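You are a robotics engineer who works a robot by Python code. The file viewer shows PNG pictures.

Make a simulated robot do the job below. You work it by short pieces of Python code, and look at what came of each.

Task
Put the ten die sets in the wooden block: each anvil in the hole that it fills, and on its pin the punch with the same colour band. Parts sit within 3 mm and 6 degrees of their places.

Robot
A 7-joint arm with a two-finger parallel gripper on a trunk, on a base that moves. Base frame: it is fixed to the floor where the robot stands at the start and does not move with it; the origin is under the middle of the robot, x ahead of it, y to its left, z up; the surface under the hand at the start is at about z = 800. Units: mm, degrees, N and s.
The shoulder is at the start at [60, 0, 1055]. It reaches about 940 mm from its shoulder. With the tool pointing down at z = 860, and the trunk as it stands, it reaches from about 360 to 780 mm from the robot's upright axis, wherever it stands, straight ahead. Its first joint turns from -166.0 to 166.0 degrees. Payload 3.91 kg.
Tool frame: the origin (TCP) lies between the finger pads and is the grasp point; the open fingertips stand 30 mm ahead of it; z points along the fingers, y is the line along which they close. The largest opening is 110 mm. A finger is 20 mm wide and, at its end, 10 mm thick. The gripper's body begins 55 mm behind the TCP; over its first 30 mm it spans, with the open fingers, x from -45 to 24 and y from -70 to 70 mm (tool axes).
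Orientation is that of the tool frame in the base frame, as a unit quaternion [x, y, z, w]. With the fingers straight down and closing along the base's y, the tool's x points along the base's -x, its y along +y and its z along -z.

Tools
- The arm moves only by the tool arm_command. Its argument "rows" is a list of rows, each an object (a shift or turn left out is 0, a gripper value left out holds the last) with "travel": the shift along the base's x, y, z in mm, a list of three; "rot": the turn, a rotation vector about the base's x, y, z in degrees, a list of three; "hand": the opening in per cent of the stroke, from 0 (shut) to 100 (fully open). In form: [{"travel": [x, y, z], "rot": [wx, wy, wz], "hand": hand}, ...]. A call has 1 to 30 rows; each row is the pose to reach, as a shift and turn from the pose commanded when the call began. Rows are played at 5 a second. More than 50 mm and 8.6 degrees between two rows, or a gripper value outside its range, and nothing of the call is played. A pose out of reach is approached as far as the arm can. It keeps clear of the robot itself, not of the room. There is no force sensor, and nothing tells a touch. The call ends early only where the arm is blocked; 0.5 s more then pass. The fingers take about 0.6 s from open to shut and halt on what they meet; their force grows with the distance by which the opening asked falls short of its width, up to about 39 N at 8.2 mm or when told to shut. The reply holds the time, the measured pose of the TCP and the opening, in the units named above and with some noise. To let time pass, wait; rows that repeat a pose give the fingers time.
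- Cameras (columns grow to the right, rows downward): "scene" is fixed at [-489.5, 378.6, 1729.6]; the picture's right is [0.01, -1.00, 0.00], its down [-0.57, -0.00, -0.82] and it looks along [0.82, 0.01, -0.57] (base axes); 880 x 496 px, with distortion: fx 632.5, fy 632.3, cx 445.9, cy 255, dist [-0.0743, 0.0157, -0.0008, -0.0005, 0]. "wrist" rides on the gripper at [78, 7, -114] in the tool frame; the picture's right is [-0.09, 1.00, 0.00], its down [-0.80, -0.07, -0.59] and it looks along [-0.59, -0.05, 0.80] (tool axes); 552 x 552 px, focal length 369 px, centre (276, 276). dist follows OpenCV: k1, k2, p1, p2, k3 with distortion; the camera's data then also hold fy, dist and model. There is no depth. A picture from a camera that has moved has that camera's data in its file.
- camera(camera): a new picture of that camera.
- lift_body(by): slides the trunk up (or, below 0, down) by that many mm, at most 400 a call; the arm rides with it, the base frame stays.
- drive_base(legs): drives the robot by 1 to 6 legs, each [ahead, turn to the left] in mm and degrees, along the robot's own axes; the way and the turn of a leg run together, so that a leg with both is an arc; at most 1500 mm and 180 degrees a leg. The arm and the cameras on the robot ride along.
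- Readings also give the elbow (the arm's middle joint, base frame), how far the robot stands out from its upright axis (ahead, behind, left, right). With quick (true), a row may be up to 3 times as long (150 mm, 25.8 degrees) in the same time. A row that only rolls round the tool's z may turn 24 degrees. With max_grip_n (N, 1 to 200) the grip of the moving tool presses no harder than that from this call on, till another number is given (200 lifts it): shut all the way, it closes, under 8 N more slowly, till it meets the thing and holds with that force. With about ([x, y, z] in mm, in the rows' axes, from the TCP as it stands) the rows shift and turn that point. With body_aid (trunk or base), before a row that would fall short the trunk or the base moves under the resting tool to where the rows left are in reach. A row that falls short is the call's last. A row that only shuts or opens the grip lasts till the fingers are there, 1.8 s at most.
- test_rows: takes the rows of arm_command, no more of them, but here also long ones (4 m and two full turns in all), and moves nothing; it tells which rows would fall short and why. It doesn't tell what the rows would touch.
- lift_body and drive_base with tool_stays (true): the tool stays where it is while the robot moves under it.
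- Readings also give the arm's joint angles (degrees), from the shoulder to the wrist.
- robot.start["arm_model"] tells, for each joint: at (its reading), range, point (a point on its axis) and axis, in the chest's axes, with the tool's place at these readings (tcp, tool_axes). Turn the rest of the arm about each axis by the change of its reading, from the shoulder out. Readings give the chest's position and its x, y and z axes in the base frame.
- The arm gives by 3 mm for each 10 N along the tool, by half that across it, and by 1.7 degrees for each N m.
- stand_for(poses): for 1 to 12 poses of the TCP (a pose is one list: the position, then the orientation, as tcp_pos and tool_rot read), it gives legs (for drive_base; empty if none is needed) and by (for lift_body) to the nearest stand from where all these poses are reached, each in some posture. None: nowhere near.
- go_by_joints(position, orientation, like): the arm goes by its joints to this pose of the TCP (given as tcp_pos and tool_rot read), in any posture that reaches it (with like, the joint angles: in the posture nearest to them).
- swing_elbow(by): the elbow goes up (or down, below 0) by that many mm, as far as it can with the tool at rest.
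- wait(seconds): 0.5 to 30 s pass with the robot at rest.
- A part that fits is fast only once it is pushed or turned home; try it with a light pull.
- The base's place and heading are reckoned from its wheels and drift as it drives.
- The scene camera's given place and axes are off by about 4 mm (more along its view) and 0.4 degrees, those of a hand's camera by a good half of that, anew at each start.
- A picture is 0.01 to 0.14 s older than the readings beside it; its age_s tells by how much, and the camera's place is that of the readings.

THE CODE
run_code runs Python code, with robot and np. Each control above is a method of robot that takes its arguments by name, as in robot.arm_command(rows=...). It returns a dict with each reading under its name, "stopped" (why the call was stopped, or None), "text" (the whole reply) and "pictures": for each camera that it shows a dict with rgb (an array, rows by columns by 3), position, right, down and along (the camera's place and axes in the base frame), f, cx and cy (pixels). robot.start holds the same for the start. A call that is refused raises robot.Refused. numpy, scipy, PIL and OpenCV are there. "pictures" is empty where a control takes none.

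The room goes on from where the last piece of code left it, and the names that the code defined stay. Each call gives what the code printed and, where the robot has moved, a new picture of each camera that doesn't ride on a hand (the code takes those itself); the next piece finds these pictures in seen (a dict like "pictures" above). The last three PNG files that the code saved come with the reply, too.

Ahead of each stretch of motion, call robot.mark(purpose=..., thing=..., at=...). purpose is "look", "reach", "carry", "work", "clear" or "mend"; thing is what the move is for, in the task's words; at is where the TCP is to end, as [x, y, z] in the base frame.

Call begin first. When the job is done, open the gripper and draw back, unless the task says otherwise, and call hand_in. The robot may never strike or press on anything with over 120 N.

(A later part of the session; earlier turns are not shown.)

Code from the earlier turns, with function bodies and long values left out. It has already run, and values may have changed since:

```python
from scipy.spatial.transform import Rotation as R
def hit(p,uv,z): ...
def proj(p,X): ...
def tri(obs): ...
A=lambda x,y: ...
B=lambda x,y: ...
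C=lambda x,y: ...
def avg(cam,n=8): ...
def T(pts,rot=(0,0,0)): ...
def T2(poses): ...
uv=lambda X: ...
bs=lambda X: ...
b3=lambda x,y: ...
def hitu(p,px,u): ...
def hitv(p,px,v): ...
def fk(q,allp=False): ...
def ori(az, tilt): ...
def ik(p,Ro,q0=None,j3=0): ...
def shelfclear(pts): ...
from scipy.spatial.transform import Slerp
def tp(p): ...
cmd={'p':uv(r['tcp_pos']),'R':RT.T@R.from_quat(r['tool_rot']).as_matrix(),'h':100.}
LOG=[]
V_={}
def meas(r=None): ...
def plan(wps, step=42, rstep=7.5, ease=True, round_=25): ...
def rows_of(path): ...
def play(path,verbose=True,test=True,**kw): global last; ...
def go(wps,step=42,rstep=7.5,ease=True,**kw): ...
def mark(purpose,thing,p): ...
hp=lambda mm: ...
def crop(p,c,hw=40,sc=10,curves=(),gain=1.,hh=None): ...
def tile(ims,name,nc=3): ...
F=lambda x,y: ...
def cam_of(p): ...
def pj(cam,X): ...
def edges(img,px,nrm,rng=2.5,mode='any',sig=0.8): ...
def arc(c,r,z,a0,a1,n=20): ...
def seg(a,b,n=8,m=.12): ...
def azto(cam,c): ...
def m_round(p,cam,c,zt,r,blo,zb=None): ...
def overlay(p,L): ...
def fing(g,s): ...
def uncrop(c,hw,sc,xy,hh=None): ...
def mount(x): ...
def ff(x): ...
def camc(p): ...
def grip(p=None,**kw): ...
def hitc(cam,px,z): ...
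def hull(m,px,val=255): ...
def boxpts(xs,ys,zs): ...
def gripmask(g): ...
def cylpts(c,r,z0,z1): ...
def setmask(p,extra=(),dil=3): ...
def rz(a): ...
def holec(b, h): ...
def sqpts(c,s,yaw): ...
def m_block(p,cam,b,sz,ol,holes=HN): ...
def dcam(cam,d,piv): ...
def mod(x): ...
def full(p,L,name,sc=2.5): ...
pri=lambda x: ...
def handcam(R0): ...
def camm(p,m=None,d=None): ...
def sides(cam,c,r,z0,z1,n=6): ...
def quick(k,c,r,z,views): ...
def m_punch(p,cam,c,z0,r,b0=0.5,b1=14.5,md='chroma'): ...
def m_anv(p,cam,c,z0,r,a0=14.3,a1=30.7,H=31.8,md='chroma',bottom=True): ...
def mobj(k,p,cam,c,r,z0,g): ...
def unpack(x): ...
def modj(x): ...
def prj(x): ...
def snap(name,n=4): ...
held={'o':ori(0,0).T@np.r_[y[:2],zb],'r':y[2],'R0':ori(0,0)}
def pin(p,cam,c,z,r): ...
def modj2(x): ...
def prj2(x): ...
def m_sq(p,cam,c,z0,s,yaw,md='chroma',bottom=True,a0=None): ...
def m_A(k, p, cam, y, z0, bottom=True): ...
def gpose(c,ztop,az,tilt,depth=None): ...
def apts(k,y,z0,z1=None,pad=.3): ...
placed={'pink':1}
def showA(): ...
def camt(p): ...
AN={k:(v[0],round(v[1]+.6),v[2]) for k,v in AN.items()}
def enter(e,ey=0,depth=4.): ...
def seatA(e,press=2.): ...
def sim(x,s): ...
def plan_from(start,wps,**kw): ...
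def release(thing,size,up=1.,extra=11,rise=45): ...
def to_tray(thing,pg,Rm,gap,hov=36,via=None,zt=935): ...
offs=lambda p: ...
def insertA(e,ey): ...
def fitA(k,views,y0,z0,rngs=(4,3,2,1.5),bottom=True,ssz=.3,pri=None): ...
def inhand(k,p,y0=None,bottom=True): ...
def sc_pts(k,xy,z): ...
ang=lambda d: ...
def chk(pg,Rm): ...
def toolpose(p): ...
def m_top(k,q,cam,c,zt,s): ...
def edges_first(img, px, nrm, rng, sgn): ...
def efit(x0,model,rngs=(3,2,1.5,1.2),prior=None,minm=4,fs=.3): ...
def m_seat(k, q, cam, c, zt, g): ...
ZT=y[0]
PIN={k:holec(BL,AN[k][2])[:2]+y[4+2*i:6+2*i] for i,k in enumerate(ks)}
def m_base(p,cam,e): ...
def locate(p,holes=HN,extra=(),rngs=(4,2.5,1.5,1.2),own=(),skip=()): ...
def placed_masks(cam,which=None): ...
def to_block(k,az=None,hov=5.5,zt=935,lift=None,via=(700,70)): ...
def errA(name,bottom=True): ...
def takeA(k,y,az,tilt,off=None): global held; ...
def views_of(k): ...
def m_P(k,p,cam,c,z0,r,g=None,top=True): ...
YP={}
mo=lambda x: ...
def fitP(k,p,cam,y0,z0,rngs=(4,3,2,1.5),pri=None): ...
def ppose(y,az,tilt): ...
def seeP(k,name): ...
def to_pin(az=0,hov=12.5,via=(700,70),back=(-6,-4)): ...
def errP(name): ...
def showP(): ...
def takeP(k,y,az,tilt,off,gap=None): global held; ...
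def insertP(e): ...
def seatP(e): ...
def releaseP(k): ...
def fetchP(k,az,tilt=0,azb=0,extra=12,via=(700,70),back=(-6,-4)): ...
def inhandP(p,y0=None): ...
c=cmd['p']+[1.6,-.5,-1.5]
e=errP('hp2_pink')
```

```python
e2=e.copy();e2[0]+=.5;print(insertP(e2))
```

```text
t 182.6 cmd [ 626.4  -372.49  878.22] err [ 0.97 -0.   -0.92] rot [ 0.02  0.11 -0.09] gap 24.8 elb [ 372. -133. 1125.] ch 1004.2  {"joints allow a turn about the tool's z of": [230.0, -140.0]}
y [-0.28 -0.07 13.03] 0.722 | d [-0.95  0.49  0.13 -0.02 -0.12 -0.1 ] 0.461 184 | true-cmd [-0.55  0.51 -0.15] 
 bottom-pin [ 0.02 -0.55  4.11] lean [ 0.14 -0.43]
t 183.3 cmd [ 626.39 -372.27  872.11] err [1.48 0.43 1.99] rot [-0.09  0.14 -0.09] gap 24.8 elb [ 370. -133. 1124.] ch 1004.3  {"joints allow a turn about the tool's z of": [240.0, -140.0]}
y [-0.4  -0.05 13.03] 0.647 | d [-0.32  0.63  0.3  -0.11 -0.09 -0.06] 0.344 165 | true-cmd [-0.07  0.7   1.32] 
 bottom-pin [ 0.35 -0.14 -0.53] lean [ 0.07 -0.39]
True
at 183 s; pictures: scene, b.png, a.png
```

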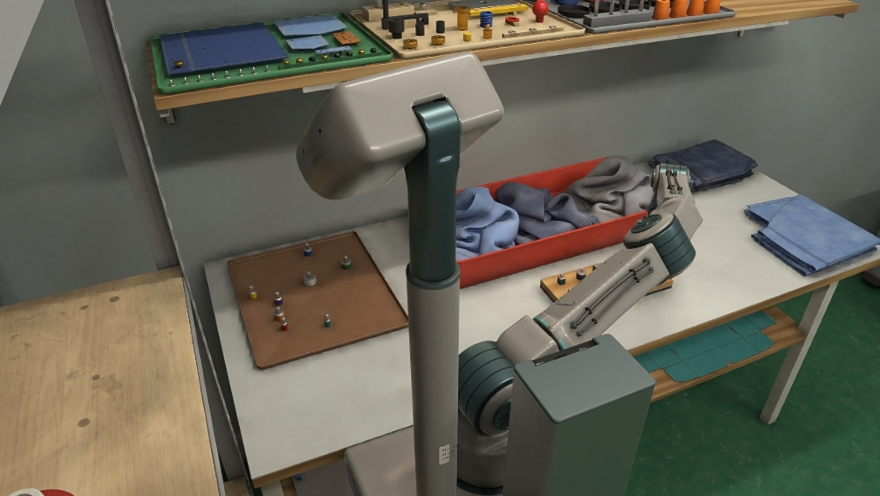

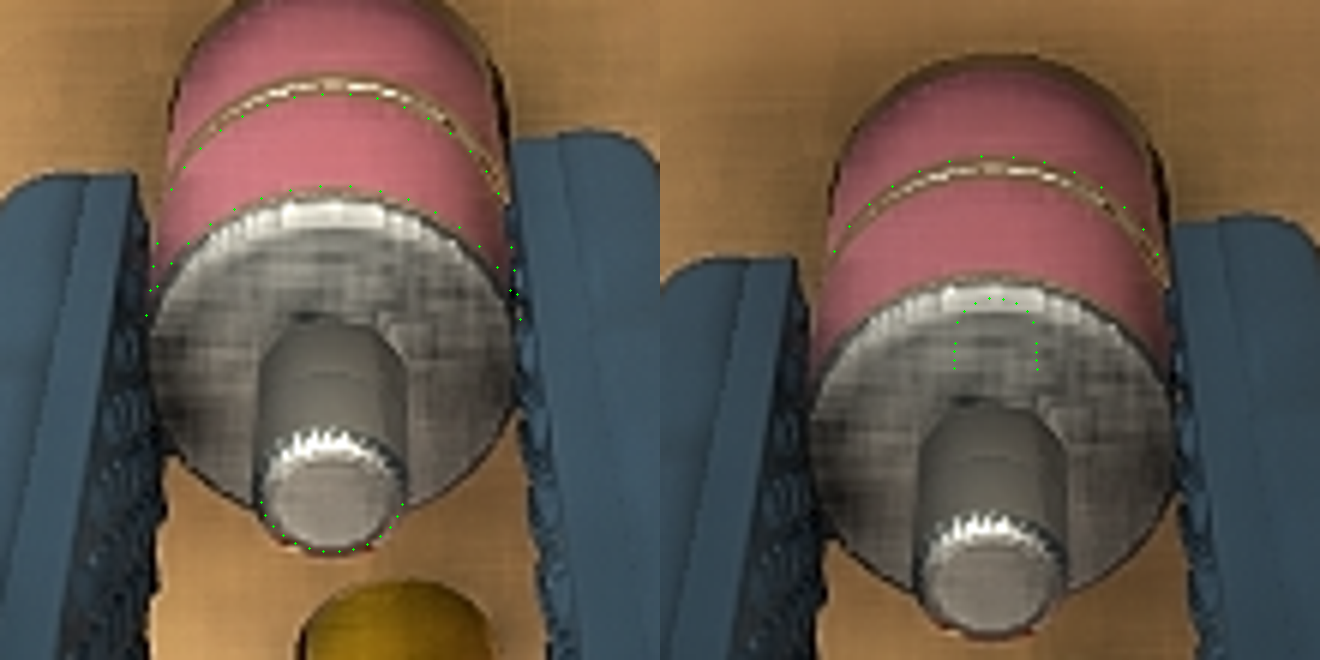

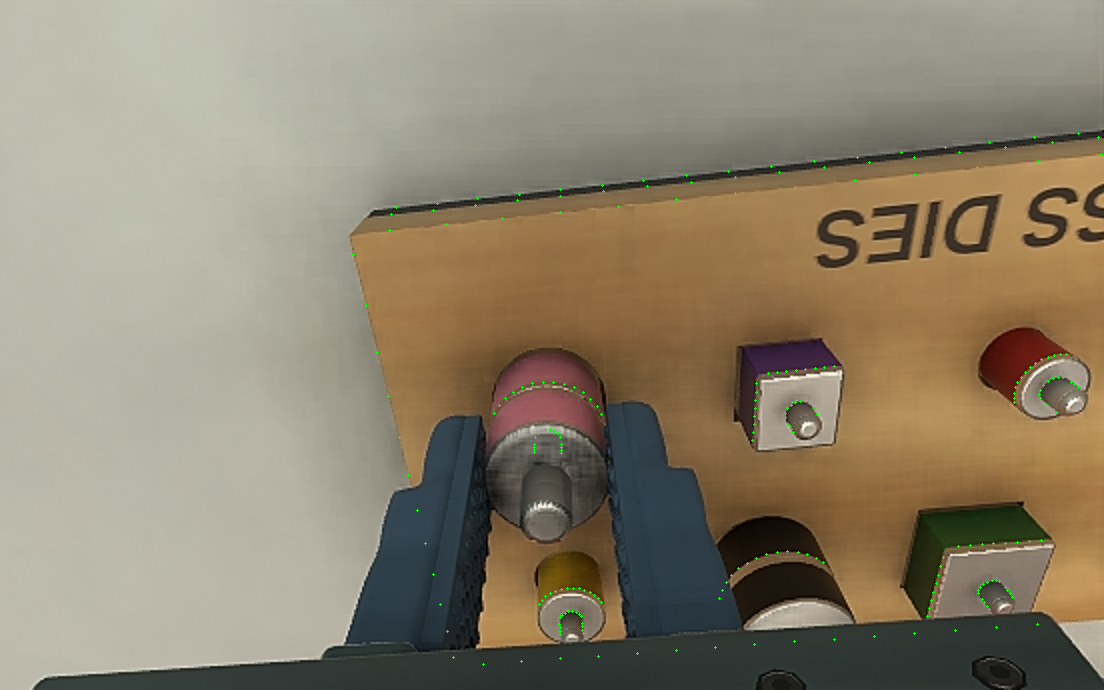

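```python
def to_pin(az=0,hov=12.,via=(700,70),back=(-6,-4)):
    k=held['k'];Rm=ori(az,held['tilt']);tgt=np.r_[PIN[k],ZT+hov]-Rm@held['o']-[.3,.4,0];mark('carry',k+' punch',tgt-[0,0,hov]);c=cmd['p']
    Rh=Slerp([0,1],R.from_matrix([cmd['R'],Rm]))(.6).as_matrix()
    path=plan([(c+[0,0,34],None),(c+[*back,75],None),([*via,942],Rh),(tgt+[0,22,58],Rm),(tgt+[0,0,34],Rm),(tgt+[0,0,8],Rm)],step=45)
    path+=[(tgt+[0,0,2.5],Rm,0),(tgt,Rm,0)];play(path)
releaseP('pink');e=fetchP('teal',5)
```

```text
t 189.5 cmd [756.31 386.04 881.4 ] err [ 0.3   0.55 -0.1 ] rot [-0.11  0.02  0.08] gap 27.0 elb [ 570.  140. 1257.] ch 1003.9  {"joints allow a turn about the tool's z of": [210.0, -240.0]}
teal punch [757.38 386.47   7.1 ] moved [1.07 0.43] 0.324 50 [ 0.08  0.93 -0.05]
t 191.2 cmd [757.34 386.   836.43] err [-0.66  0.24 -0.63] rot [-0.09  0.13  0.08] gap 12.8 elb [ 589.  146. 1232.] ch 1004.2  {"joints allow a turn about the tool's z of": [210.0, -240.0]}
in hand [-1.24 -0.14  7.04] expected [-0.1  -0.01  7.1 ] -34.06705196750556 0.527 40
t 195.3 cmd [ 677.34 -153.75  886.34] err [ 1.48  0.21 -0.74] rot [0.16 0.2  0.02] gap 12.8 elb [ 363.  -88. 1218.] ch 1004.0  {"joints allow a turn about the tool's z of": [260.0, -170.0]}
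y [-1.03 -0.12  7.07] 0.522 | d [0.49 1.12 0.39 0.1  0.02 0.03] 0.409 137 | true-cmd [1.19 1.3  0.23] 
 bottom-pin [ 0.97  1.09 12.23] lean [0.43 0.22]
at 195 s; pictures: scene, c.png, b.png, a.png
```

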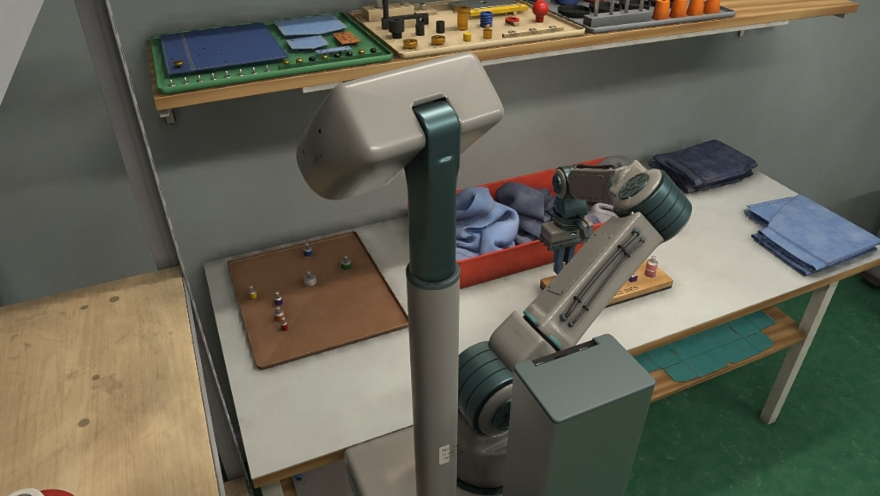

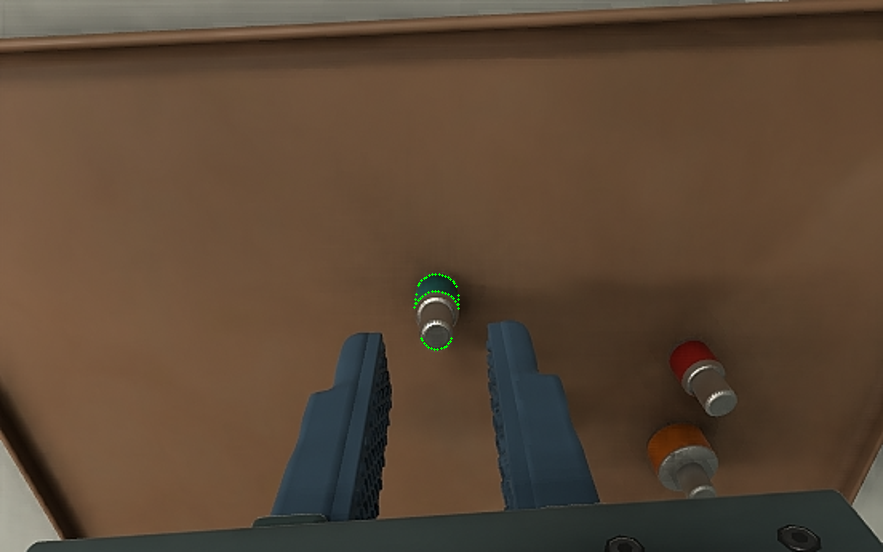

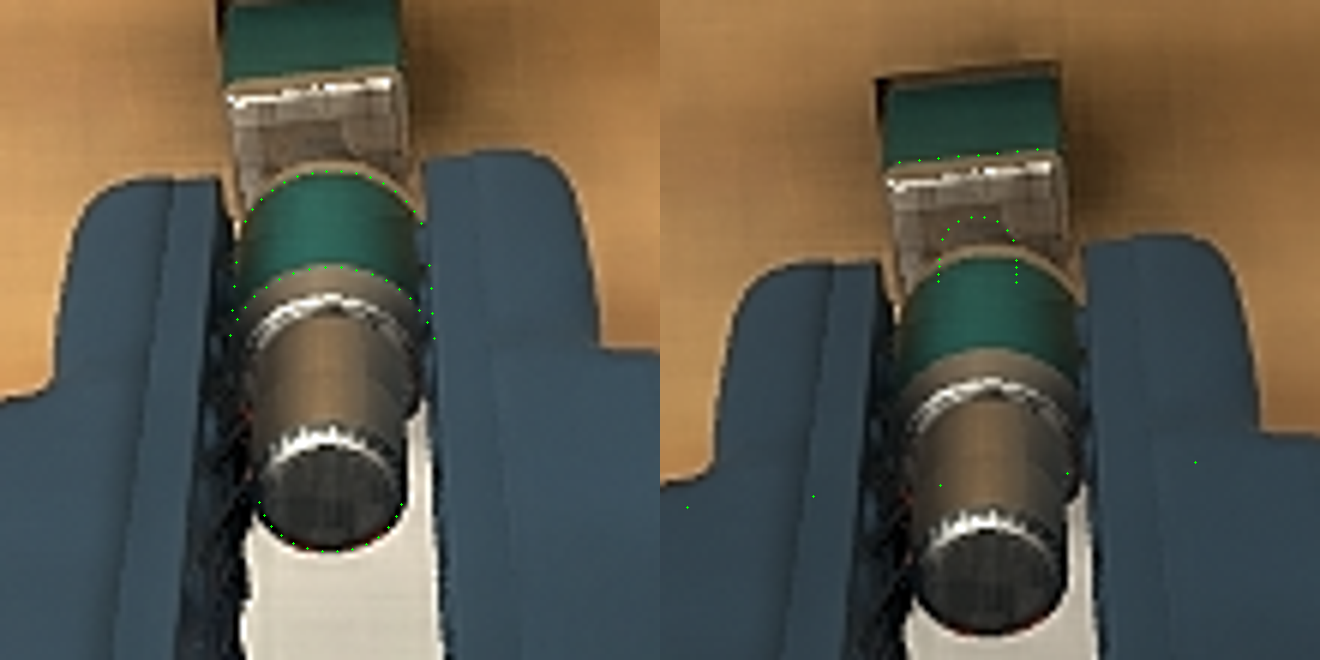

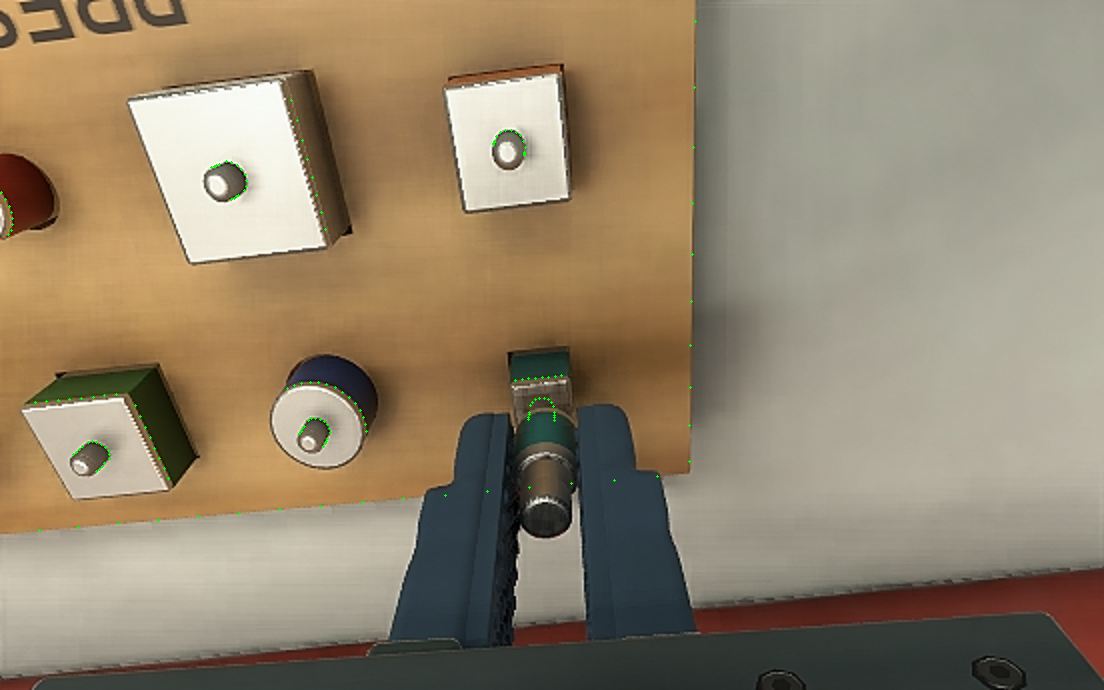

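```python
print(insertP(e))
```

```text
t 196.2 cmd [ 676.64 -154.47  878.47] err [ 0.7  -0.7   0.43] rot [0.27 0.18 0.02] gap 12.8 elb [ 360.  -85. 1218.] ch 1004.0  {"joints allow a turn about the tool's z of": [260.0, -170.0]}
y [-1.02 -0.11  7.07] 0.483 | d [0.63 1.22 0.27 0.18 0.13 0.03] 0.336 127 | true-cmd [0.79 0.82 0.8 ] 
 bottom-pin [-0.15 -0.06  4.94] lean [0.5  0.28]
t 196.9 cmd [ 676.71 -154.45  871.54] err [1.26 0.2  1.96] rot [0.02 0.11 0.02] gap 12.8 elb [ 359.  -88. 1216.] ch 1004.1  {"joints allow a turn about the tool's z of": [260.0, -170.0]}
y [-1.03 -0.12  7.07] 0.473 | d [0.32 0.5  1.15 0.11 0.11 0.05] 0.346 125 | true-cmd [1.07 0.8  2.75] 
 bottom-pin [ 0.18 -0.19 -0.05] lean [0.29 0.27]
True
at 197 s; pictures: scene, b.png, a.png
```

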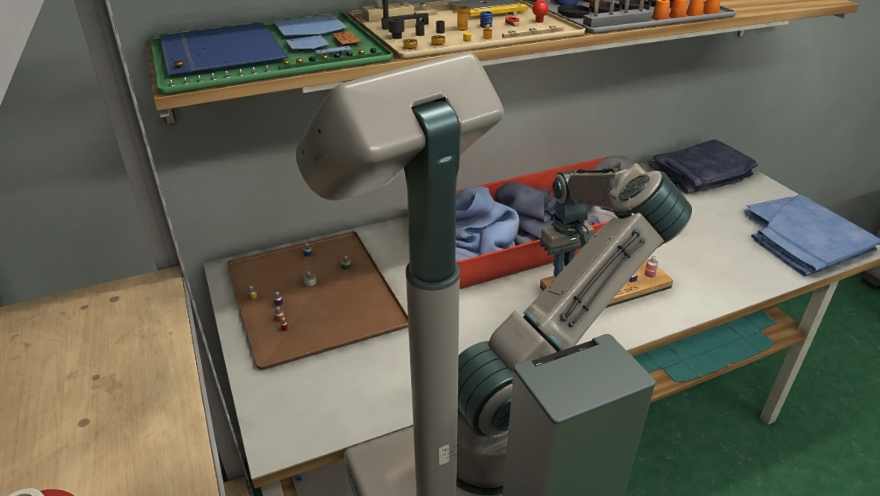

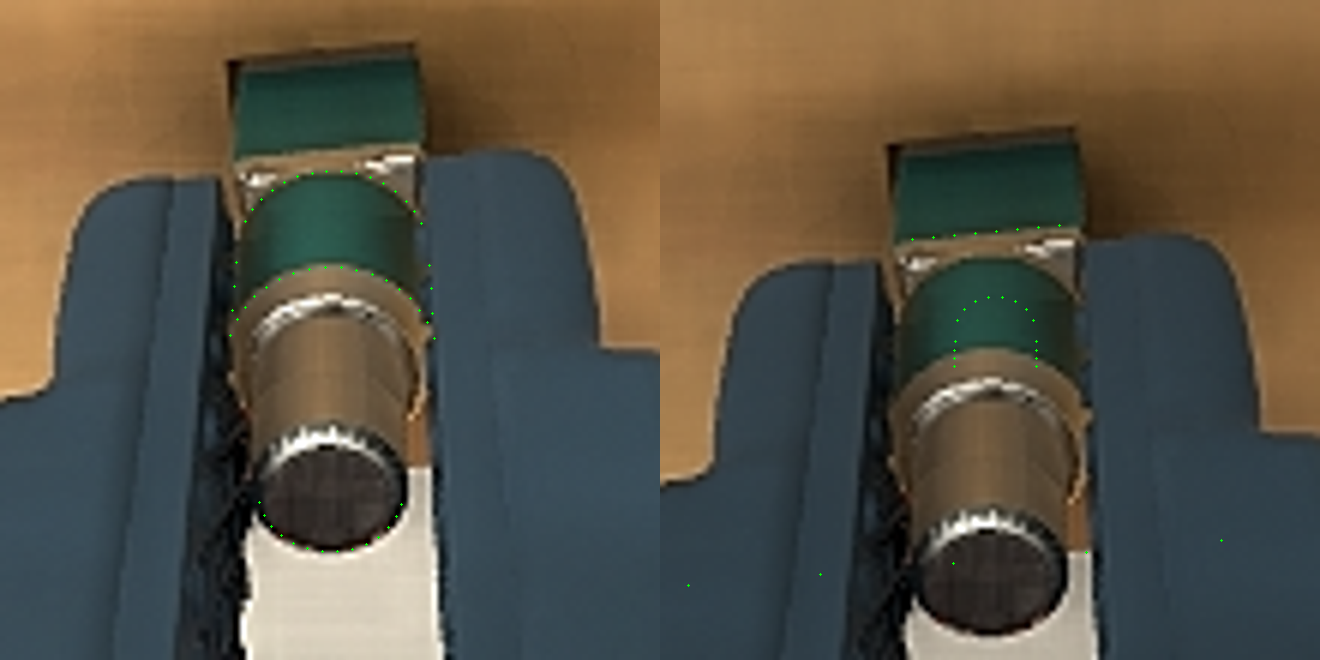

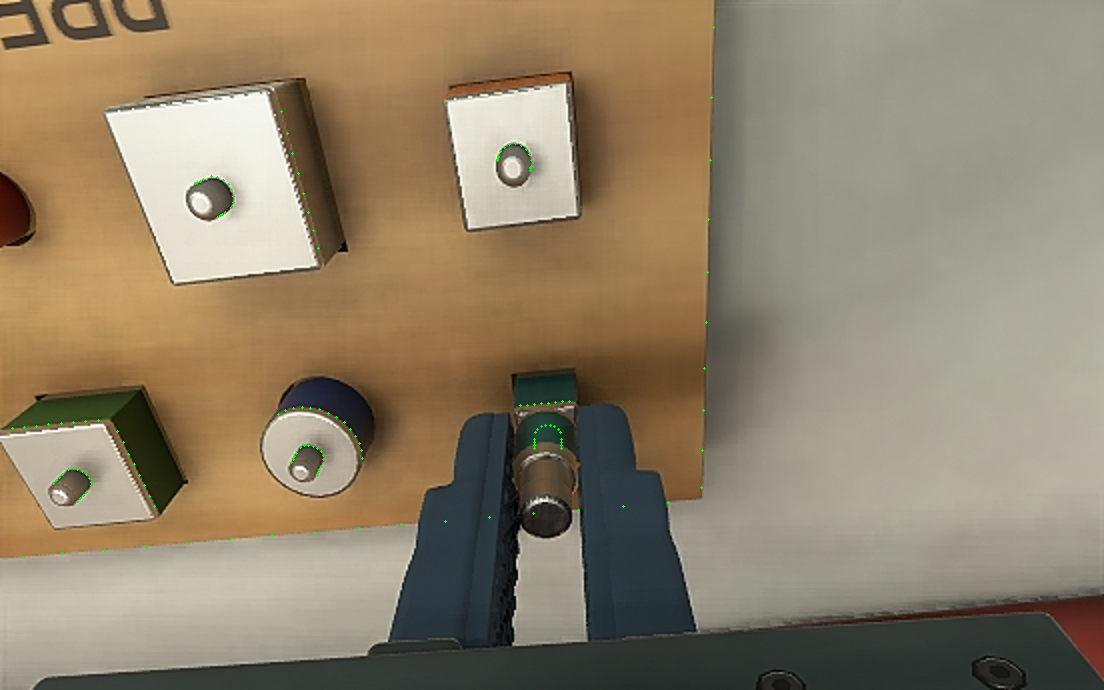

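```python
pg,Rm=ppose(YP['blue'],10,16);print(chk(pg,Rm),chk(pg+[-10,-12,78],Rm))
releaseP('teal');e=fetchP('blue',10,tilt=16,via=(720,70),back=(-15,-8))
```

```text
('err 0.0', array([-9., 68., -0., 40., -0., 55.,  1.]), 'shelf', 209) ('err 0.0', array([-8., 61., -0., 43., -0., 60.,  0.]), 'shelf', 152)
t 202.4 cmd [1041.37  367.66  882.99] err [ 0.28 -0.74 -2.19] rot [-0.1   0.17 -0.1 ] gap 33.9 elb [ 661.  226. 1092.] ch 1003.7  {"joints allow a turn about the tool's z of": [160.0, -190.0]}
blue punch [1046.94  369.52   11.04] moved [0.06 0.88] 0.424 53 [ 0.48 -0.78 -0.96]
t 204.0 cmd [1041.18  368.93  838.47] err [ 0.61 -1.42 -0.57] rot [-0.1   0.17 -0.1 ] gap 20.9 elb [ 668.  222. 1075.] ch 1003.6  {"joints allow a turn about the tool's z of": [160.0, -190.0]}
in hand [ 5.22  0.94 11.07] expected [ 5.32  0.94 11.04] -35.605638083696135 0.585 46
t 208.7 cmd [ 671.06 -207.48  887.86] err [-0.4   1.12 -0.96] rot [-0.14  0.18  0.1 ] gap 20.9 elb [ 296. -107. 1203.] ch 1004.1  {"joints allow a turn about the tool's z of": [260.0, -170.0]}
y [ 5.06  0.87 11.07] 0.473 | d [-0.55  0.96 -0.25 -0.05  0.1  -0.07] 0.393 178 | true-cmd [-0.73  1.67 -0.08] 
 bottom-pin [-1.4   1.25 11.89] lean [-0.16  0.13]
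at 209 s; pictures: scene, c.png, b.png, a.png
```

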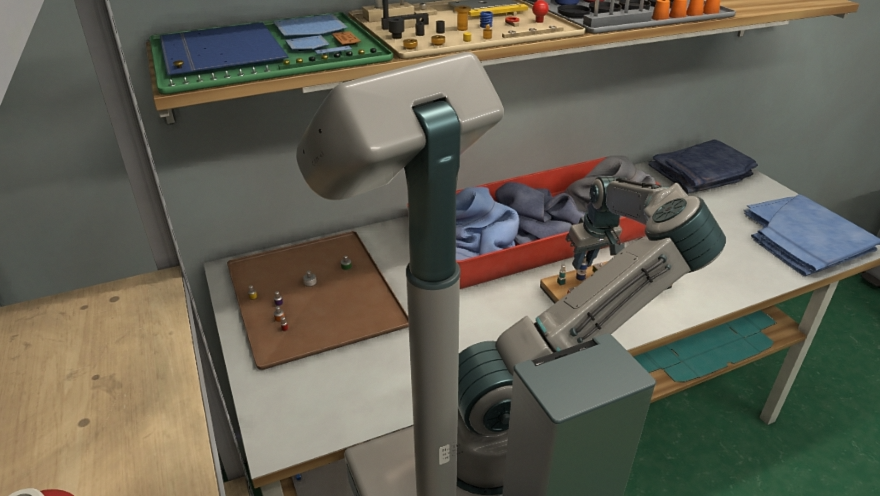

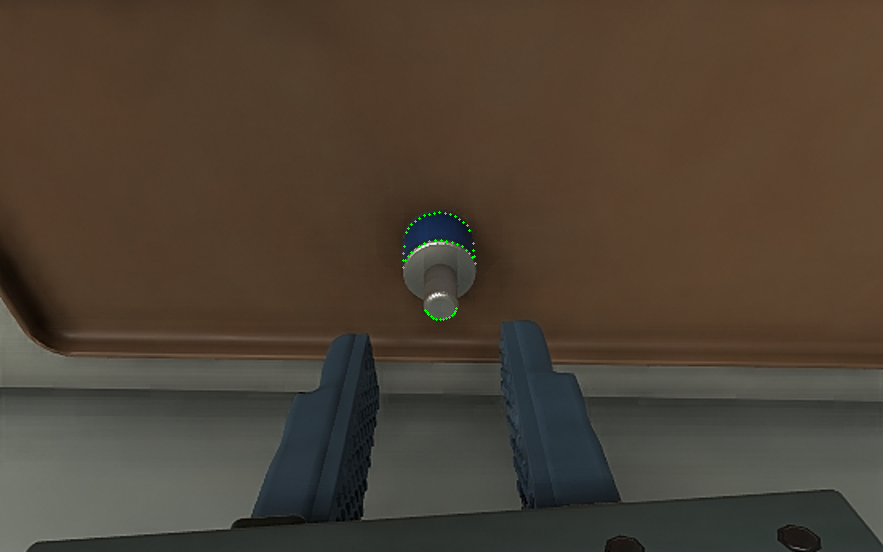

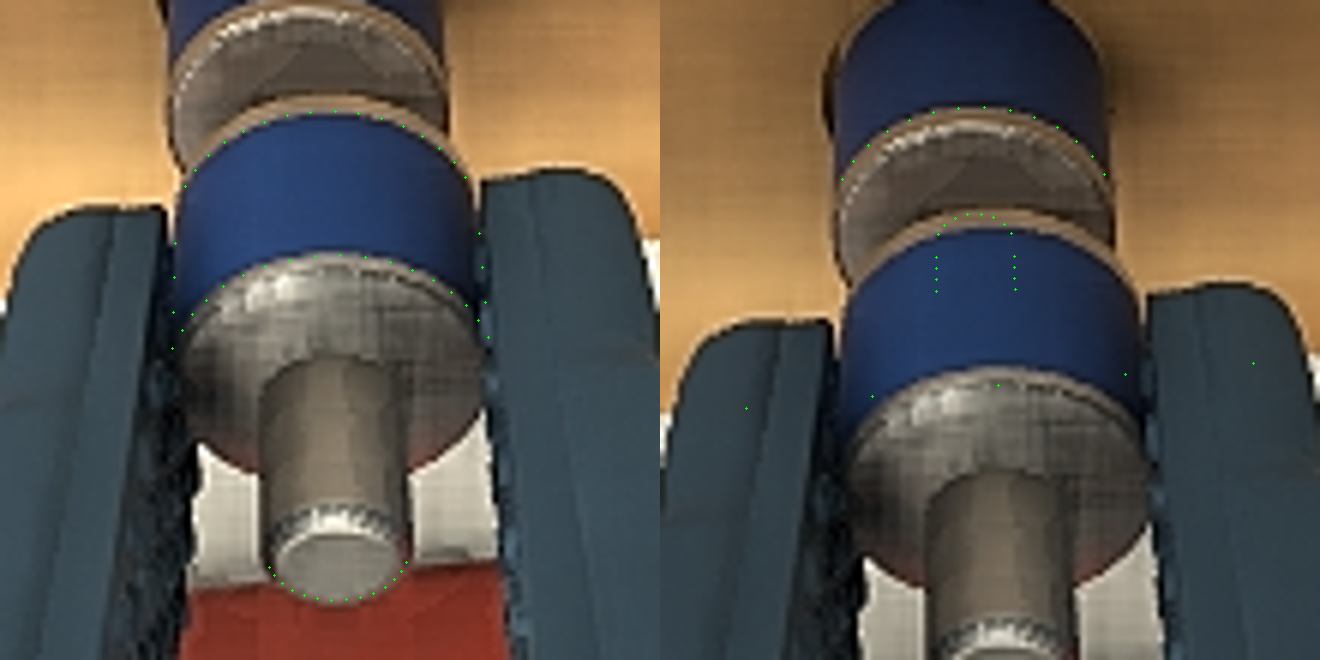

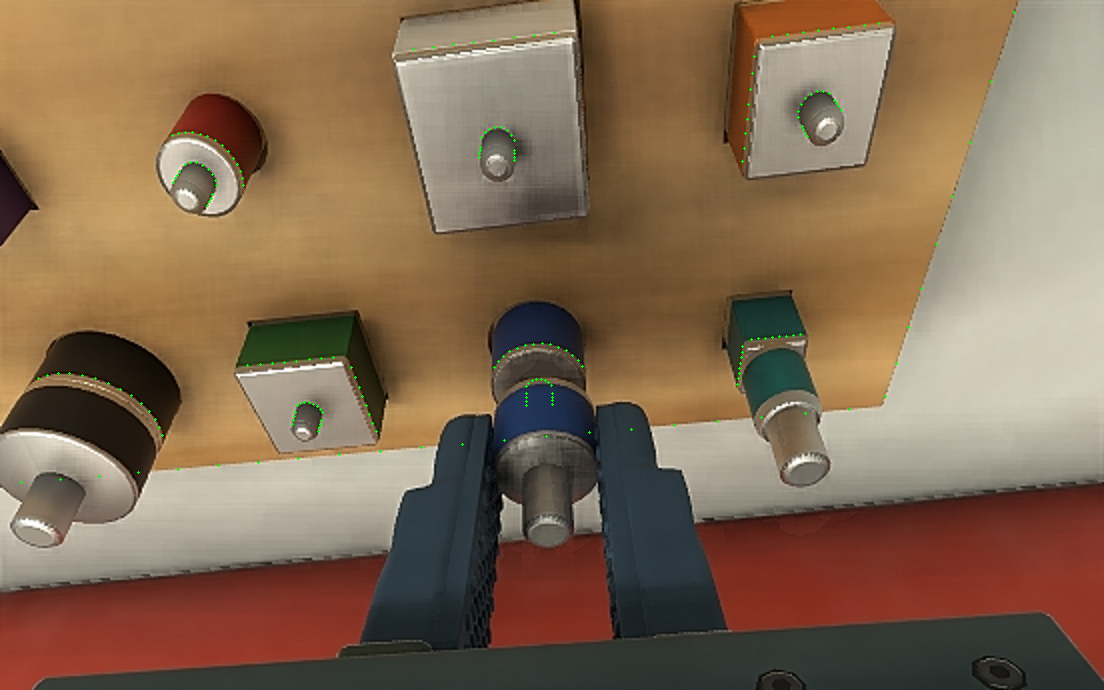

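```python
e2=e.copy();e2[0]-=.45;print(insertP(e2))
```

```text
t 209.7 cmd [ 672.52 -208.23  880.18] err [ 1.85 -0.62 -0.48] rot [0.01 0.27 0.01] gap 20.9 elb [ 302. -111. 1196.] ch 1004.1  {"joints allow a turn about the tool's z of": [260.0, -170.0]}
y [ 5.1   0.88 11.07] 0.536 | d [-0.85  0.92 -0.61  0.1   0.09  0.  ] 0.386 177 | true-cmd [ 0.4   0.99 -0.94] 
 bottom-pin [ 1.27 -0.13  3.35] lean [-0.08  0.08]
t 210.5 cmd [ 672.02 -208.18  874.83] err [1.47 1.03 0.57] rot [-0.03  0.14  0.14] gap 20.9 elb [ 301. -113. 1195.] ch 1005.3  {"joints allow a turn about the tool's z of": [260.0, -170.0]}
y [ 5.12  0.89 11.08] 0.428 | d [-0.32  0.72  0.18  0.05  0.13 -0.  ] 0.363 167 | true-cmd [0.29 1.12 0.5 ] 
 bottom-pin [ 0.67  0.02 -0.56] lean [-0.14  0.07]
True
at 210 s; pictures: scene, b.png, a.png
```

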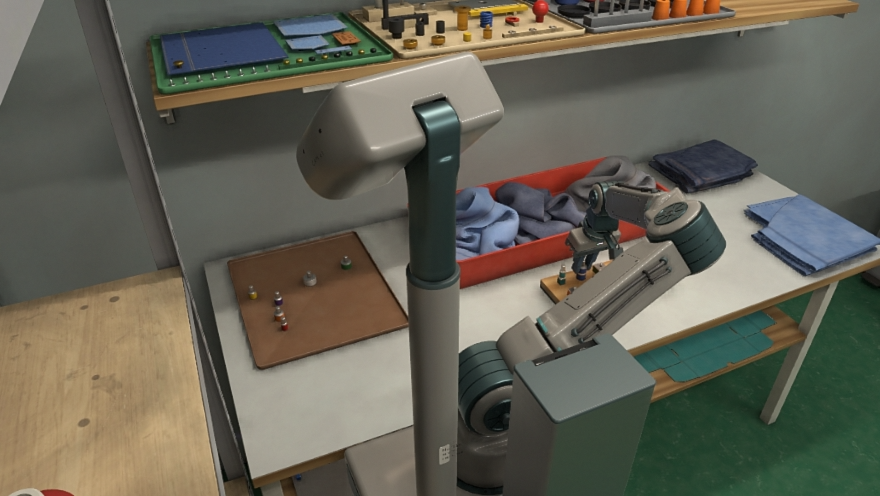

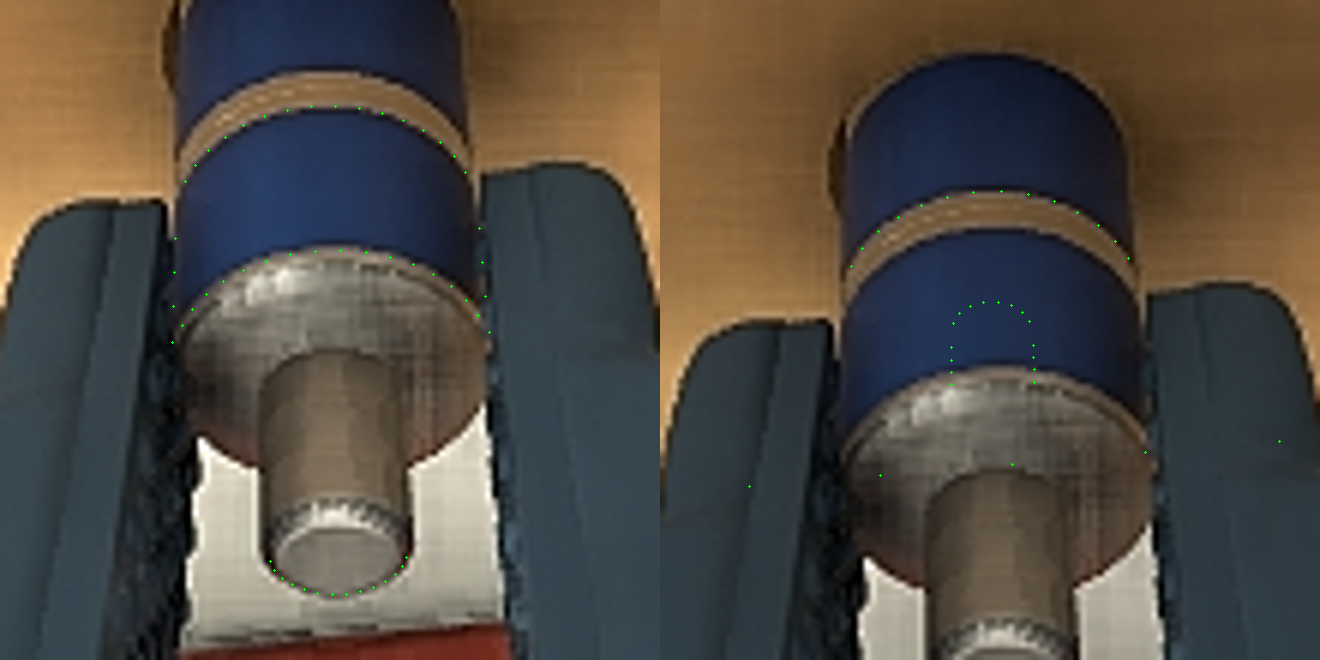

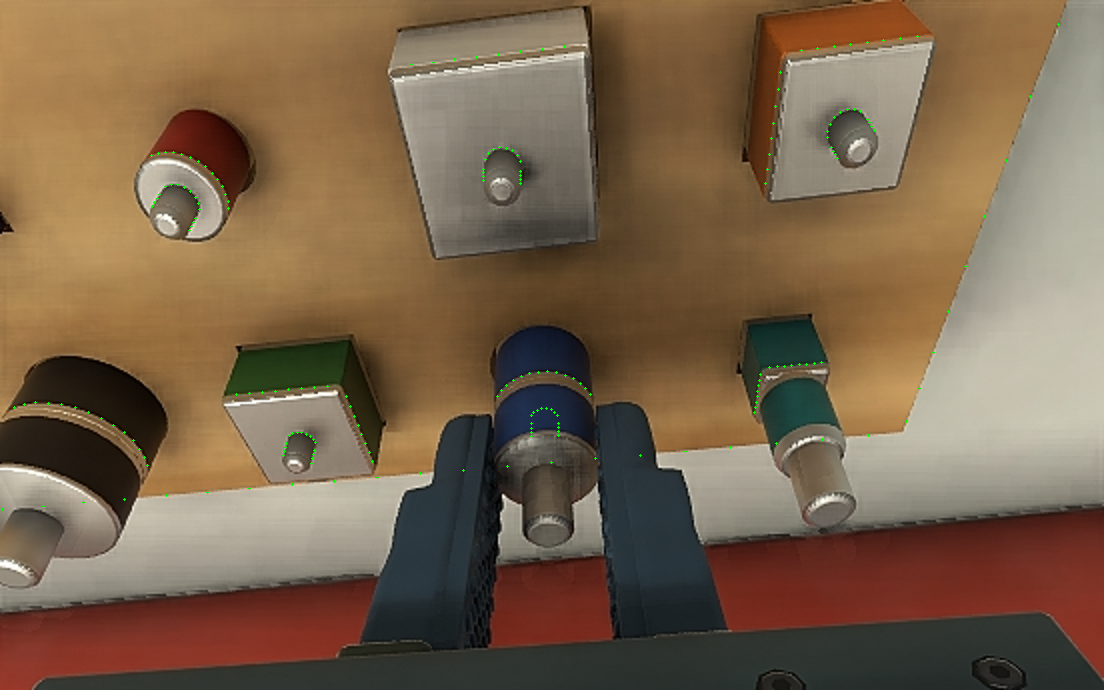

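```python
def go_on(e,bias=.25):
    e2=e.copy();e2[0]-=bias;return insertP(e2)
releaseP('blue');e=fetchP('green',3)
```

```text
t 215.7 cmd [955.15 292.75 881.4 ] err [-1.21  1.21  0.4 ] rot [-0.11  0.02 -0.17] gap 37.6 elb [ 638.  151. 1142.] ch 1005.5  {"joints allow a turn about the tool's z of": [180.0, -200.0]}
green punch [954.81 292.33  12.88] moved [-0.35 -0.42] 0.583 48 [-0.58  0.49  0.17]
t 217.3 cmd [955.1  292.09 836.31] err [1.88 0.33 0.29] rot [-0.13 -0.09 -0.17] gap 25.3 elb [ 645.  146. 1122.] ch 1004.8  {"joints allow a turn about the tool's z of": [180.0, -200.0]}
in hand [-1.5  -0.05 13.06] expected [-1.49 -0.08 12.88] -34.06400593307319 0.605 44
t 221.8 cmd [ 679.25 -262.49  886.34] err [-0.78  1.15  1.46] rot [-0.09  0.14  0.25] gap 25.3 elb [ 371. -115. 1175.] ch 1005.7  {"joints allow a turn about the tool's z of": [250.0, -160.0]}
y [-1.59 -0.09 13.07] 0.52 | d [ 0.07  0.29  0.83  0.02 -0.06  0.06] 0.603 195 | true-cmd [0.03 0.54 1.38] 
 bottom-pin [-0.4   0.12 13.39] lean [-0.    0.12]
at 222 s; pictures: scene, c.png, b.png, a.png
```

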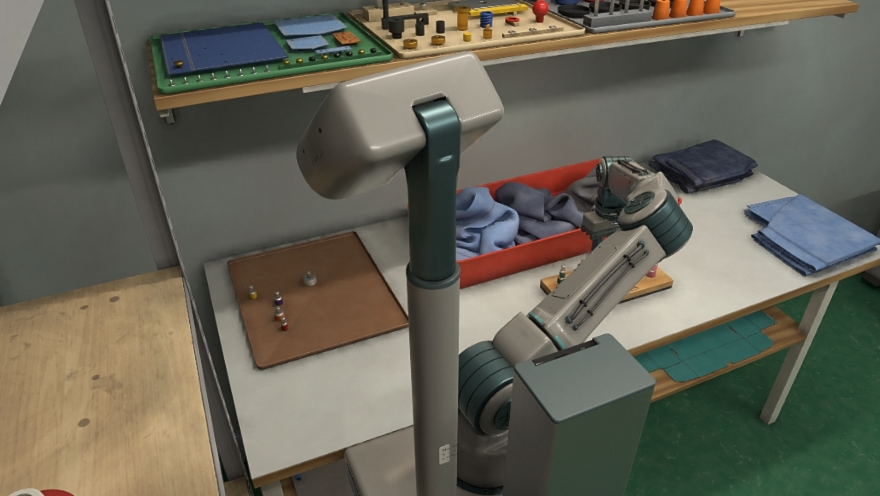

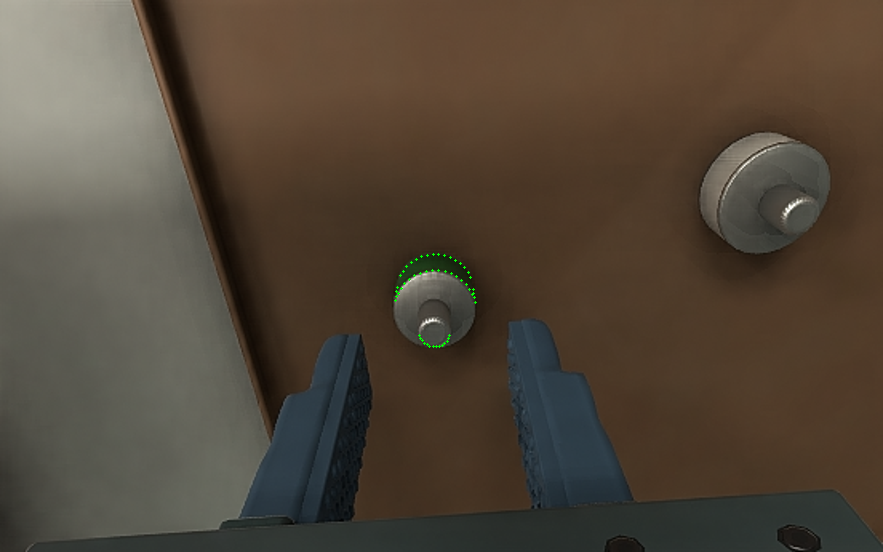

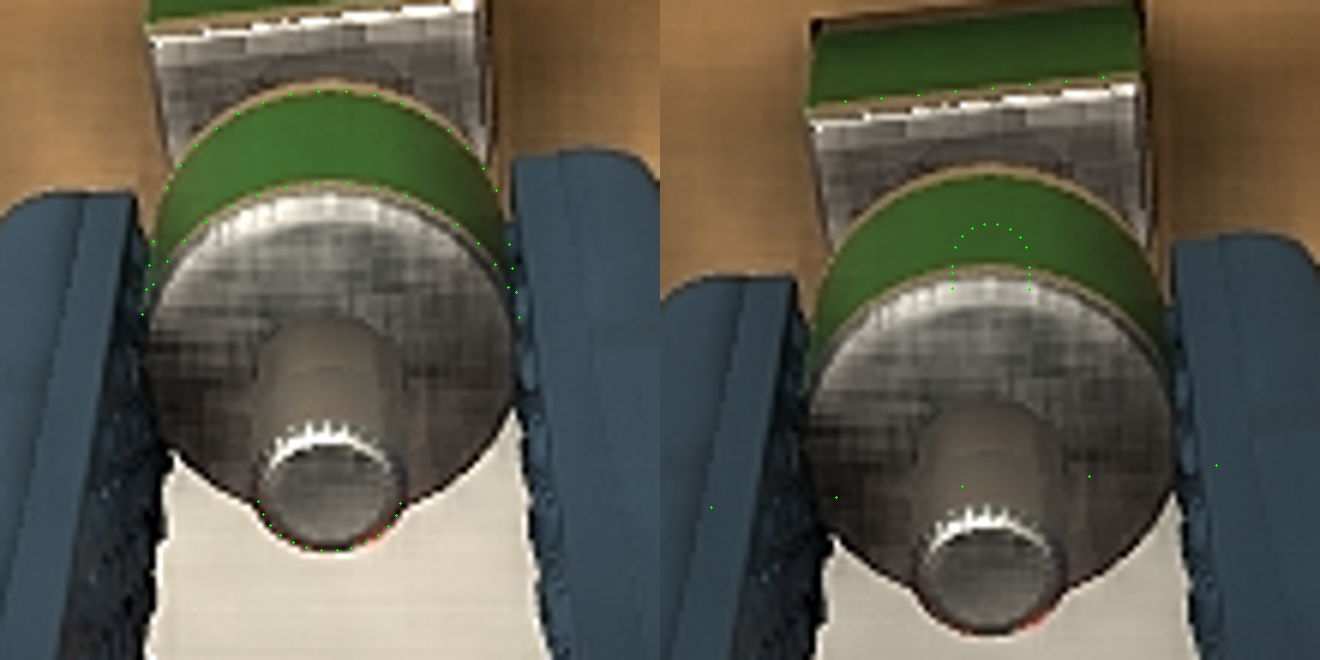

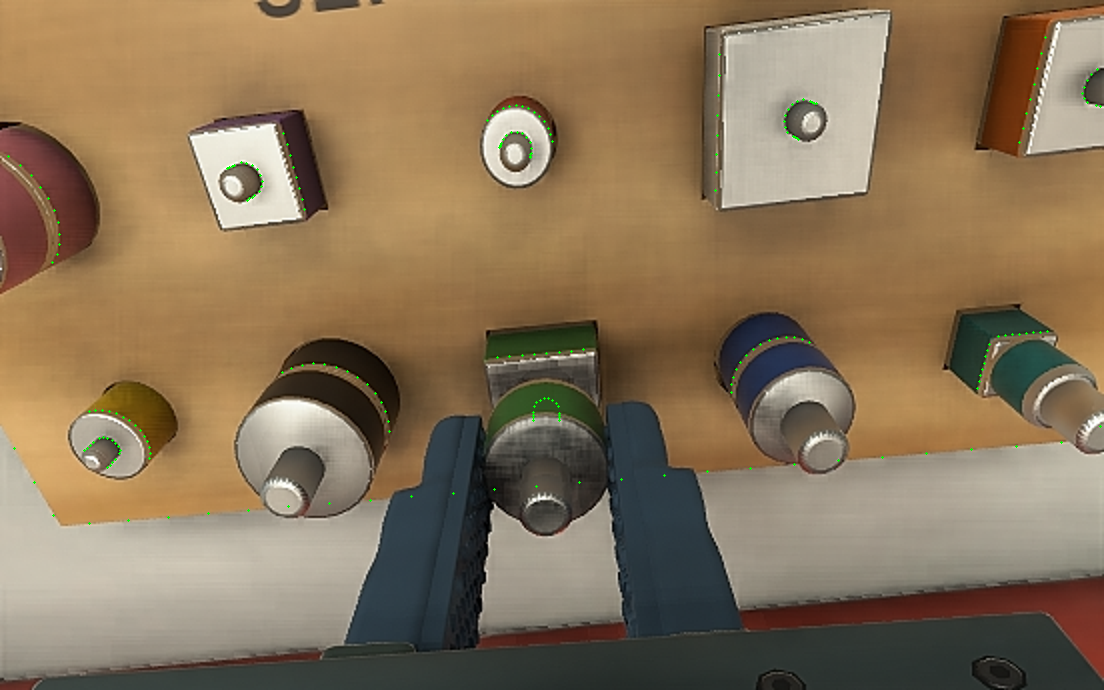

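```python
print(go_on(e))
q=V_['t9'];cam=camm(q)
print(hitc(cam,[F(1230,345),F(1130,480)],810),hitc(cam,[F(1185,330)],803))
tile([crop(q,F(1150,370),70,5,[pj(cam,np.array([[u,v,z] for u in range(890,960,6)])) for v,z in((545,803),(551,810),(556,810))],1.8)],'c.png')
pg,Rm=ppose(YP['yellow'],65,0);print(YP['yellow'],chk(pg,Rm),chk(pg+[-10,-12,78],Rm))
```

```text
t 222.8 cmd [ 679.76 -262.51  877.89] err [ 0.94 -1.22 -0.69] rot [-0.07  0.25  0.25] gap 25.3 elb [ 377. -113. 1169.] ch 1005.7  {"joints allow a turn about the tool's z of": [250.0, -160.0]}
y [-1.58 -0.08 13.07] 0.517 | d [ 0.36  0.62  0.41  0.02 -0.06 -0.  ] 0.605 177 | true-cmd [ 0.99  0.55 -0.08] 
 bottom-pin [1.02 0.13 3.48] lean [-0.    0.24]
t 223.3 cmd [ 679.36 -262.56  872.41] err [ 2.48 -0.58  1.89] rot [-0.09  0.14  0.25] gap 25.3 elb [ 376. -115. 1171.] ch 1005.8  {"joints allow a turn about the tool's z of": [250.0, -160.0]}
y [-1.62 -0.08 13.06] 0.55 | d [-0.23  0.57  0.32  0.03 -0.18  0.04] 0.54 165 | true-cmd [1.17 0.55 1.99] 
 bottom-pin [0.89 0.04 0.06] lean [-0.05 -0.  ]
True
[[916.94 562.41 810.  ]
 [951.74 564.17 810.  ]] [[919.32 556.44 803.  ]]
[920.06 527.16   9.  ] ('err 0.0', array([-24.,  66.,   0.,  45.,   0.,  70., -39.]), 'shelf', 200) ('err 0.0', array([-23.,  58.,   0.,  48.,   0.,  74., -40.]), 'shelf', 148)
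at 223 s; pictures: scene, b.png, a.png, c.png
```

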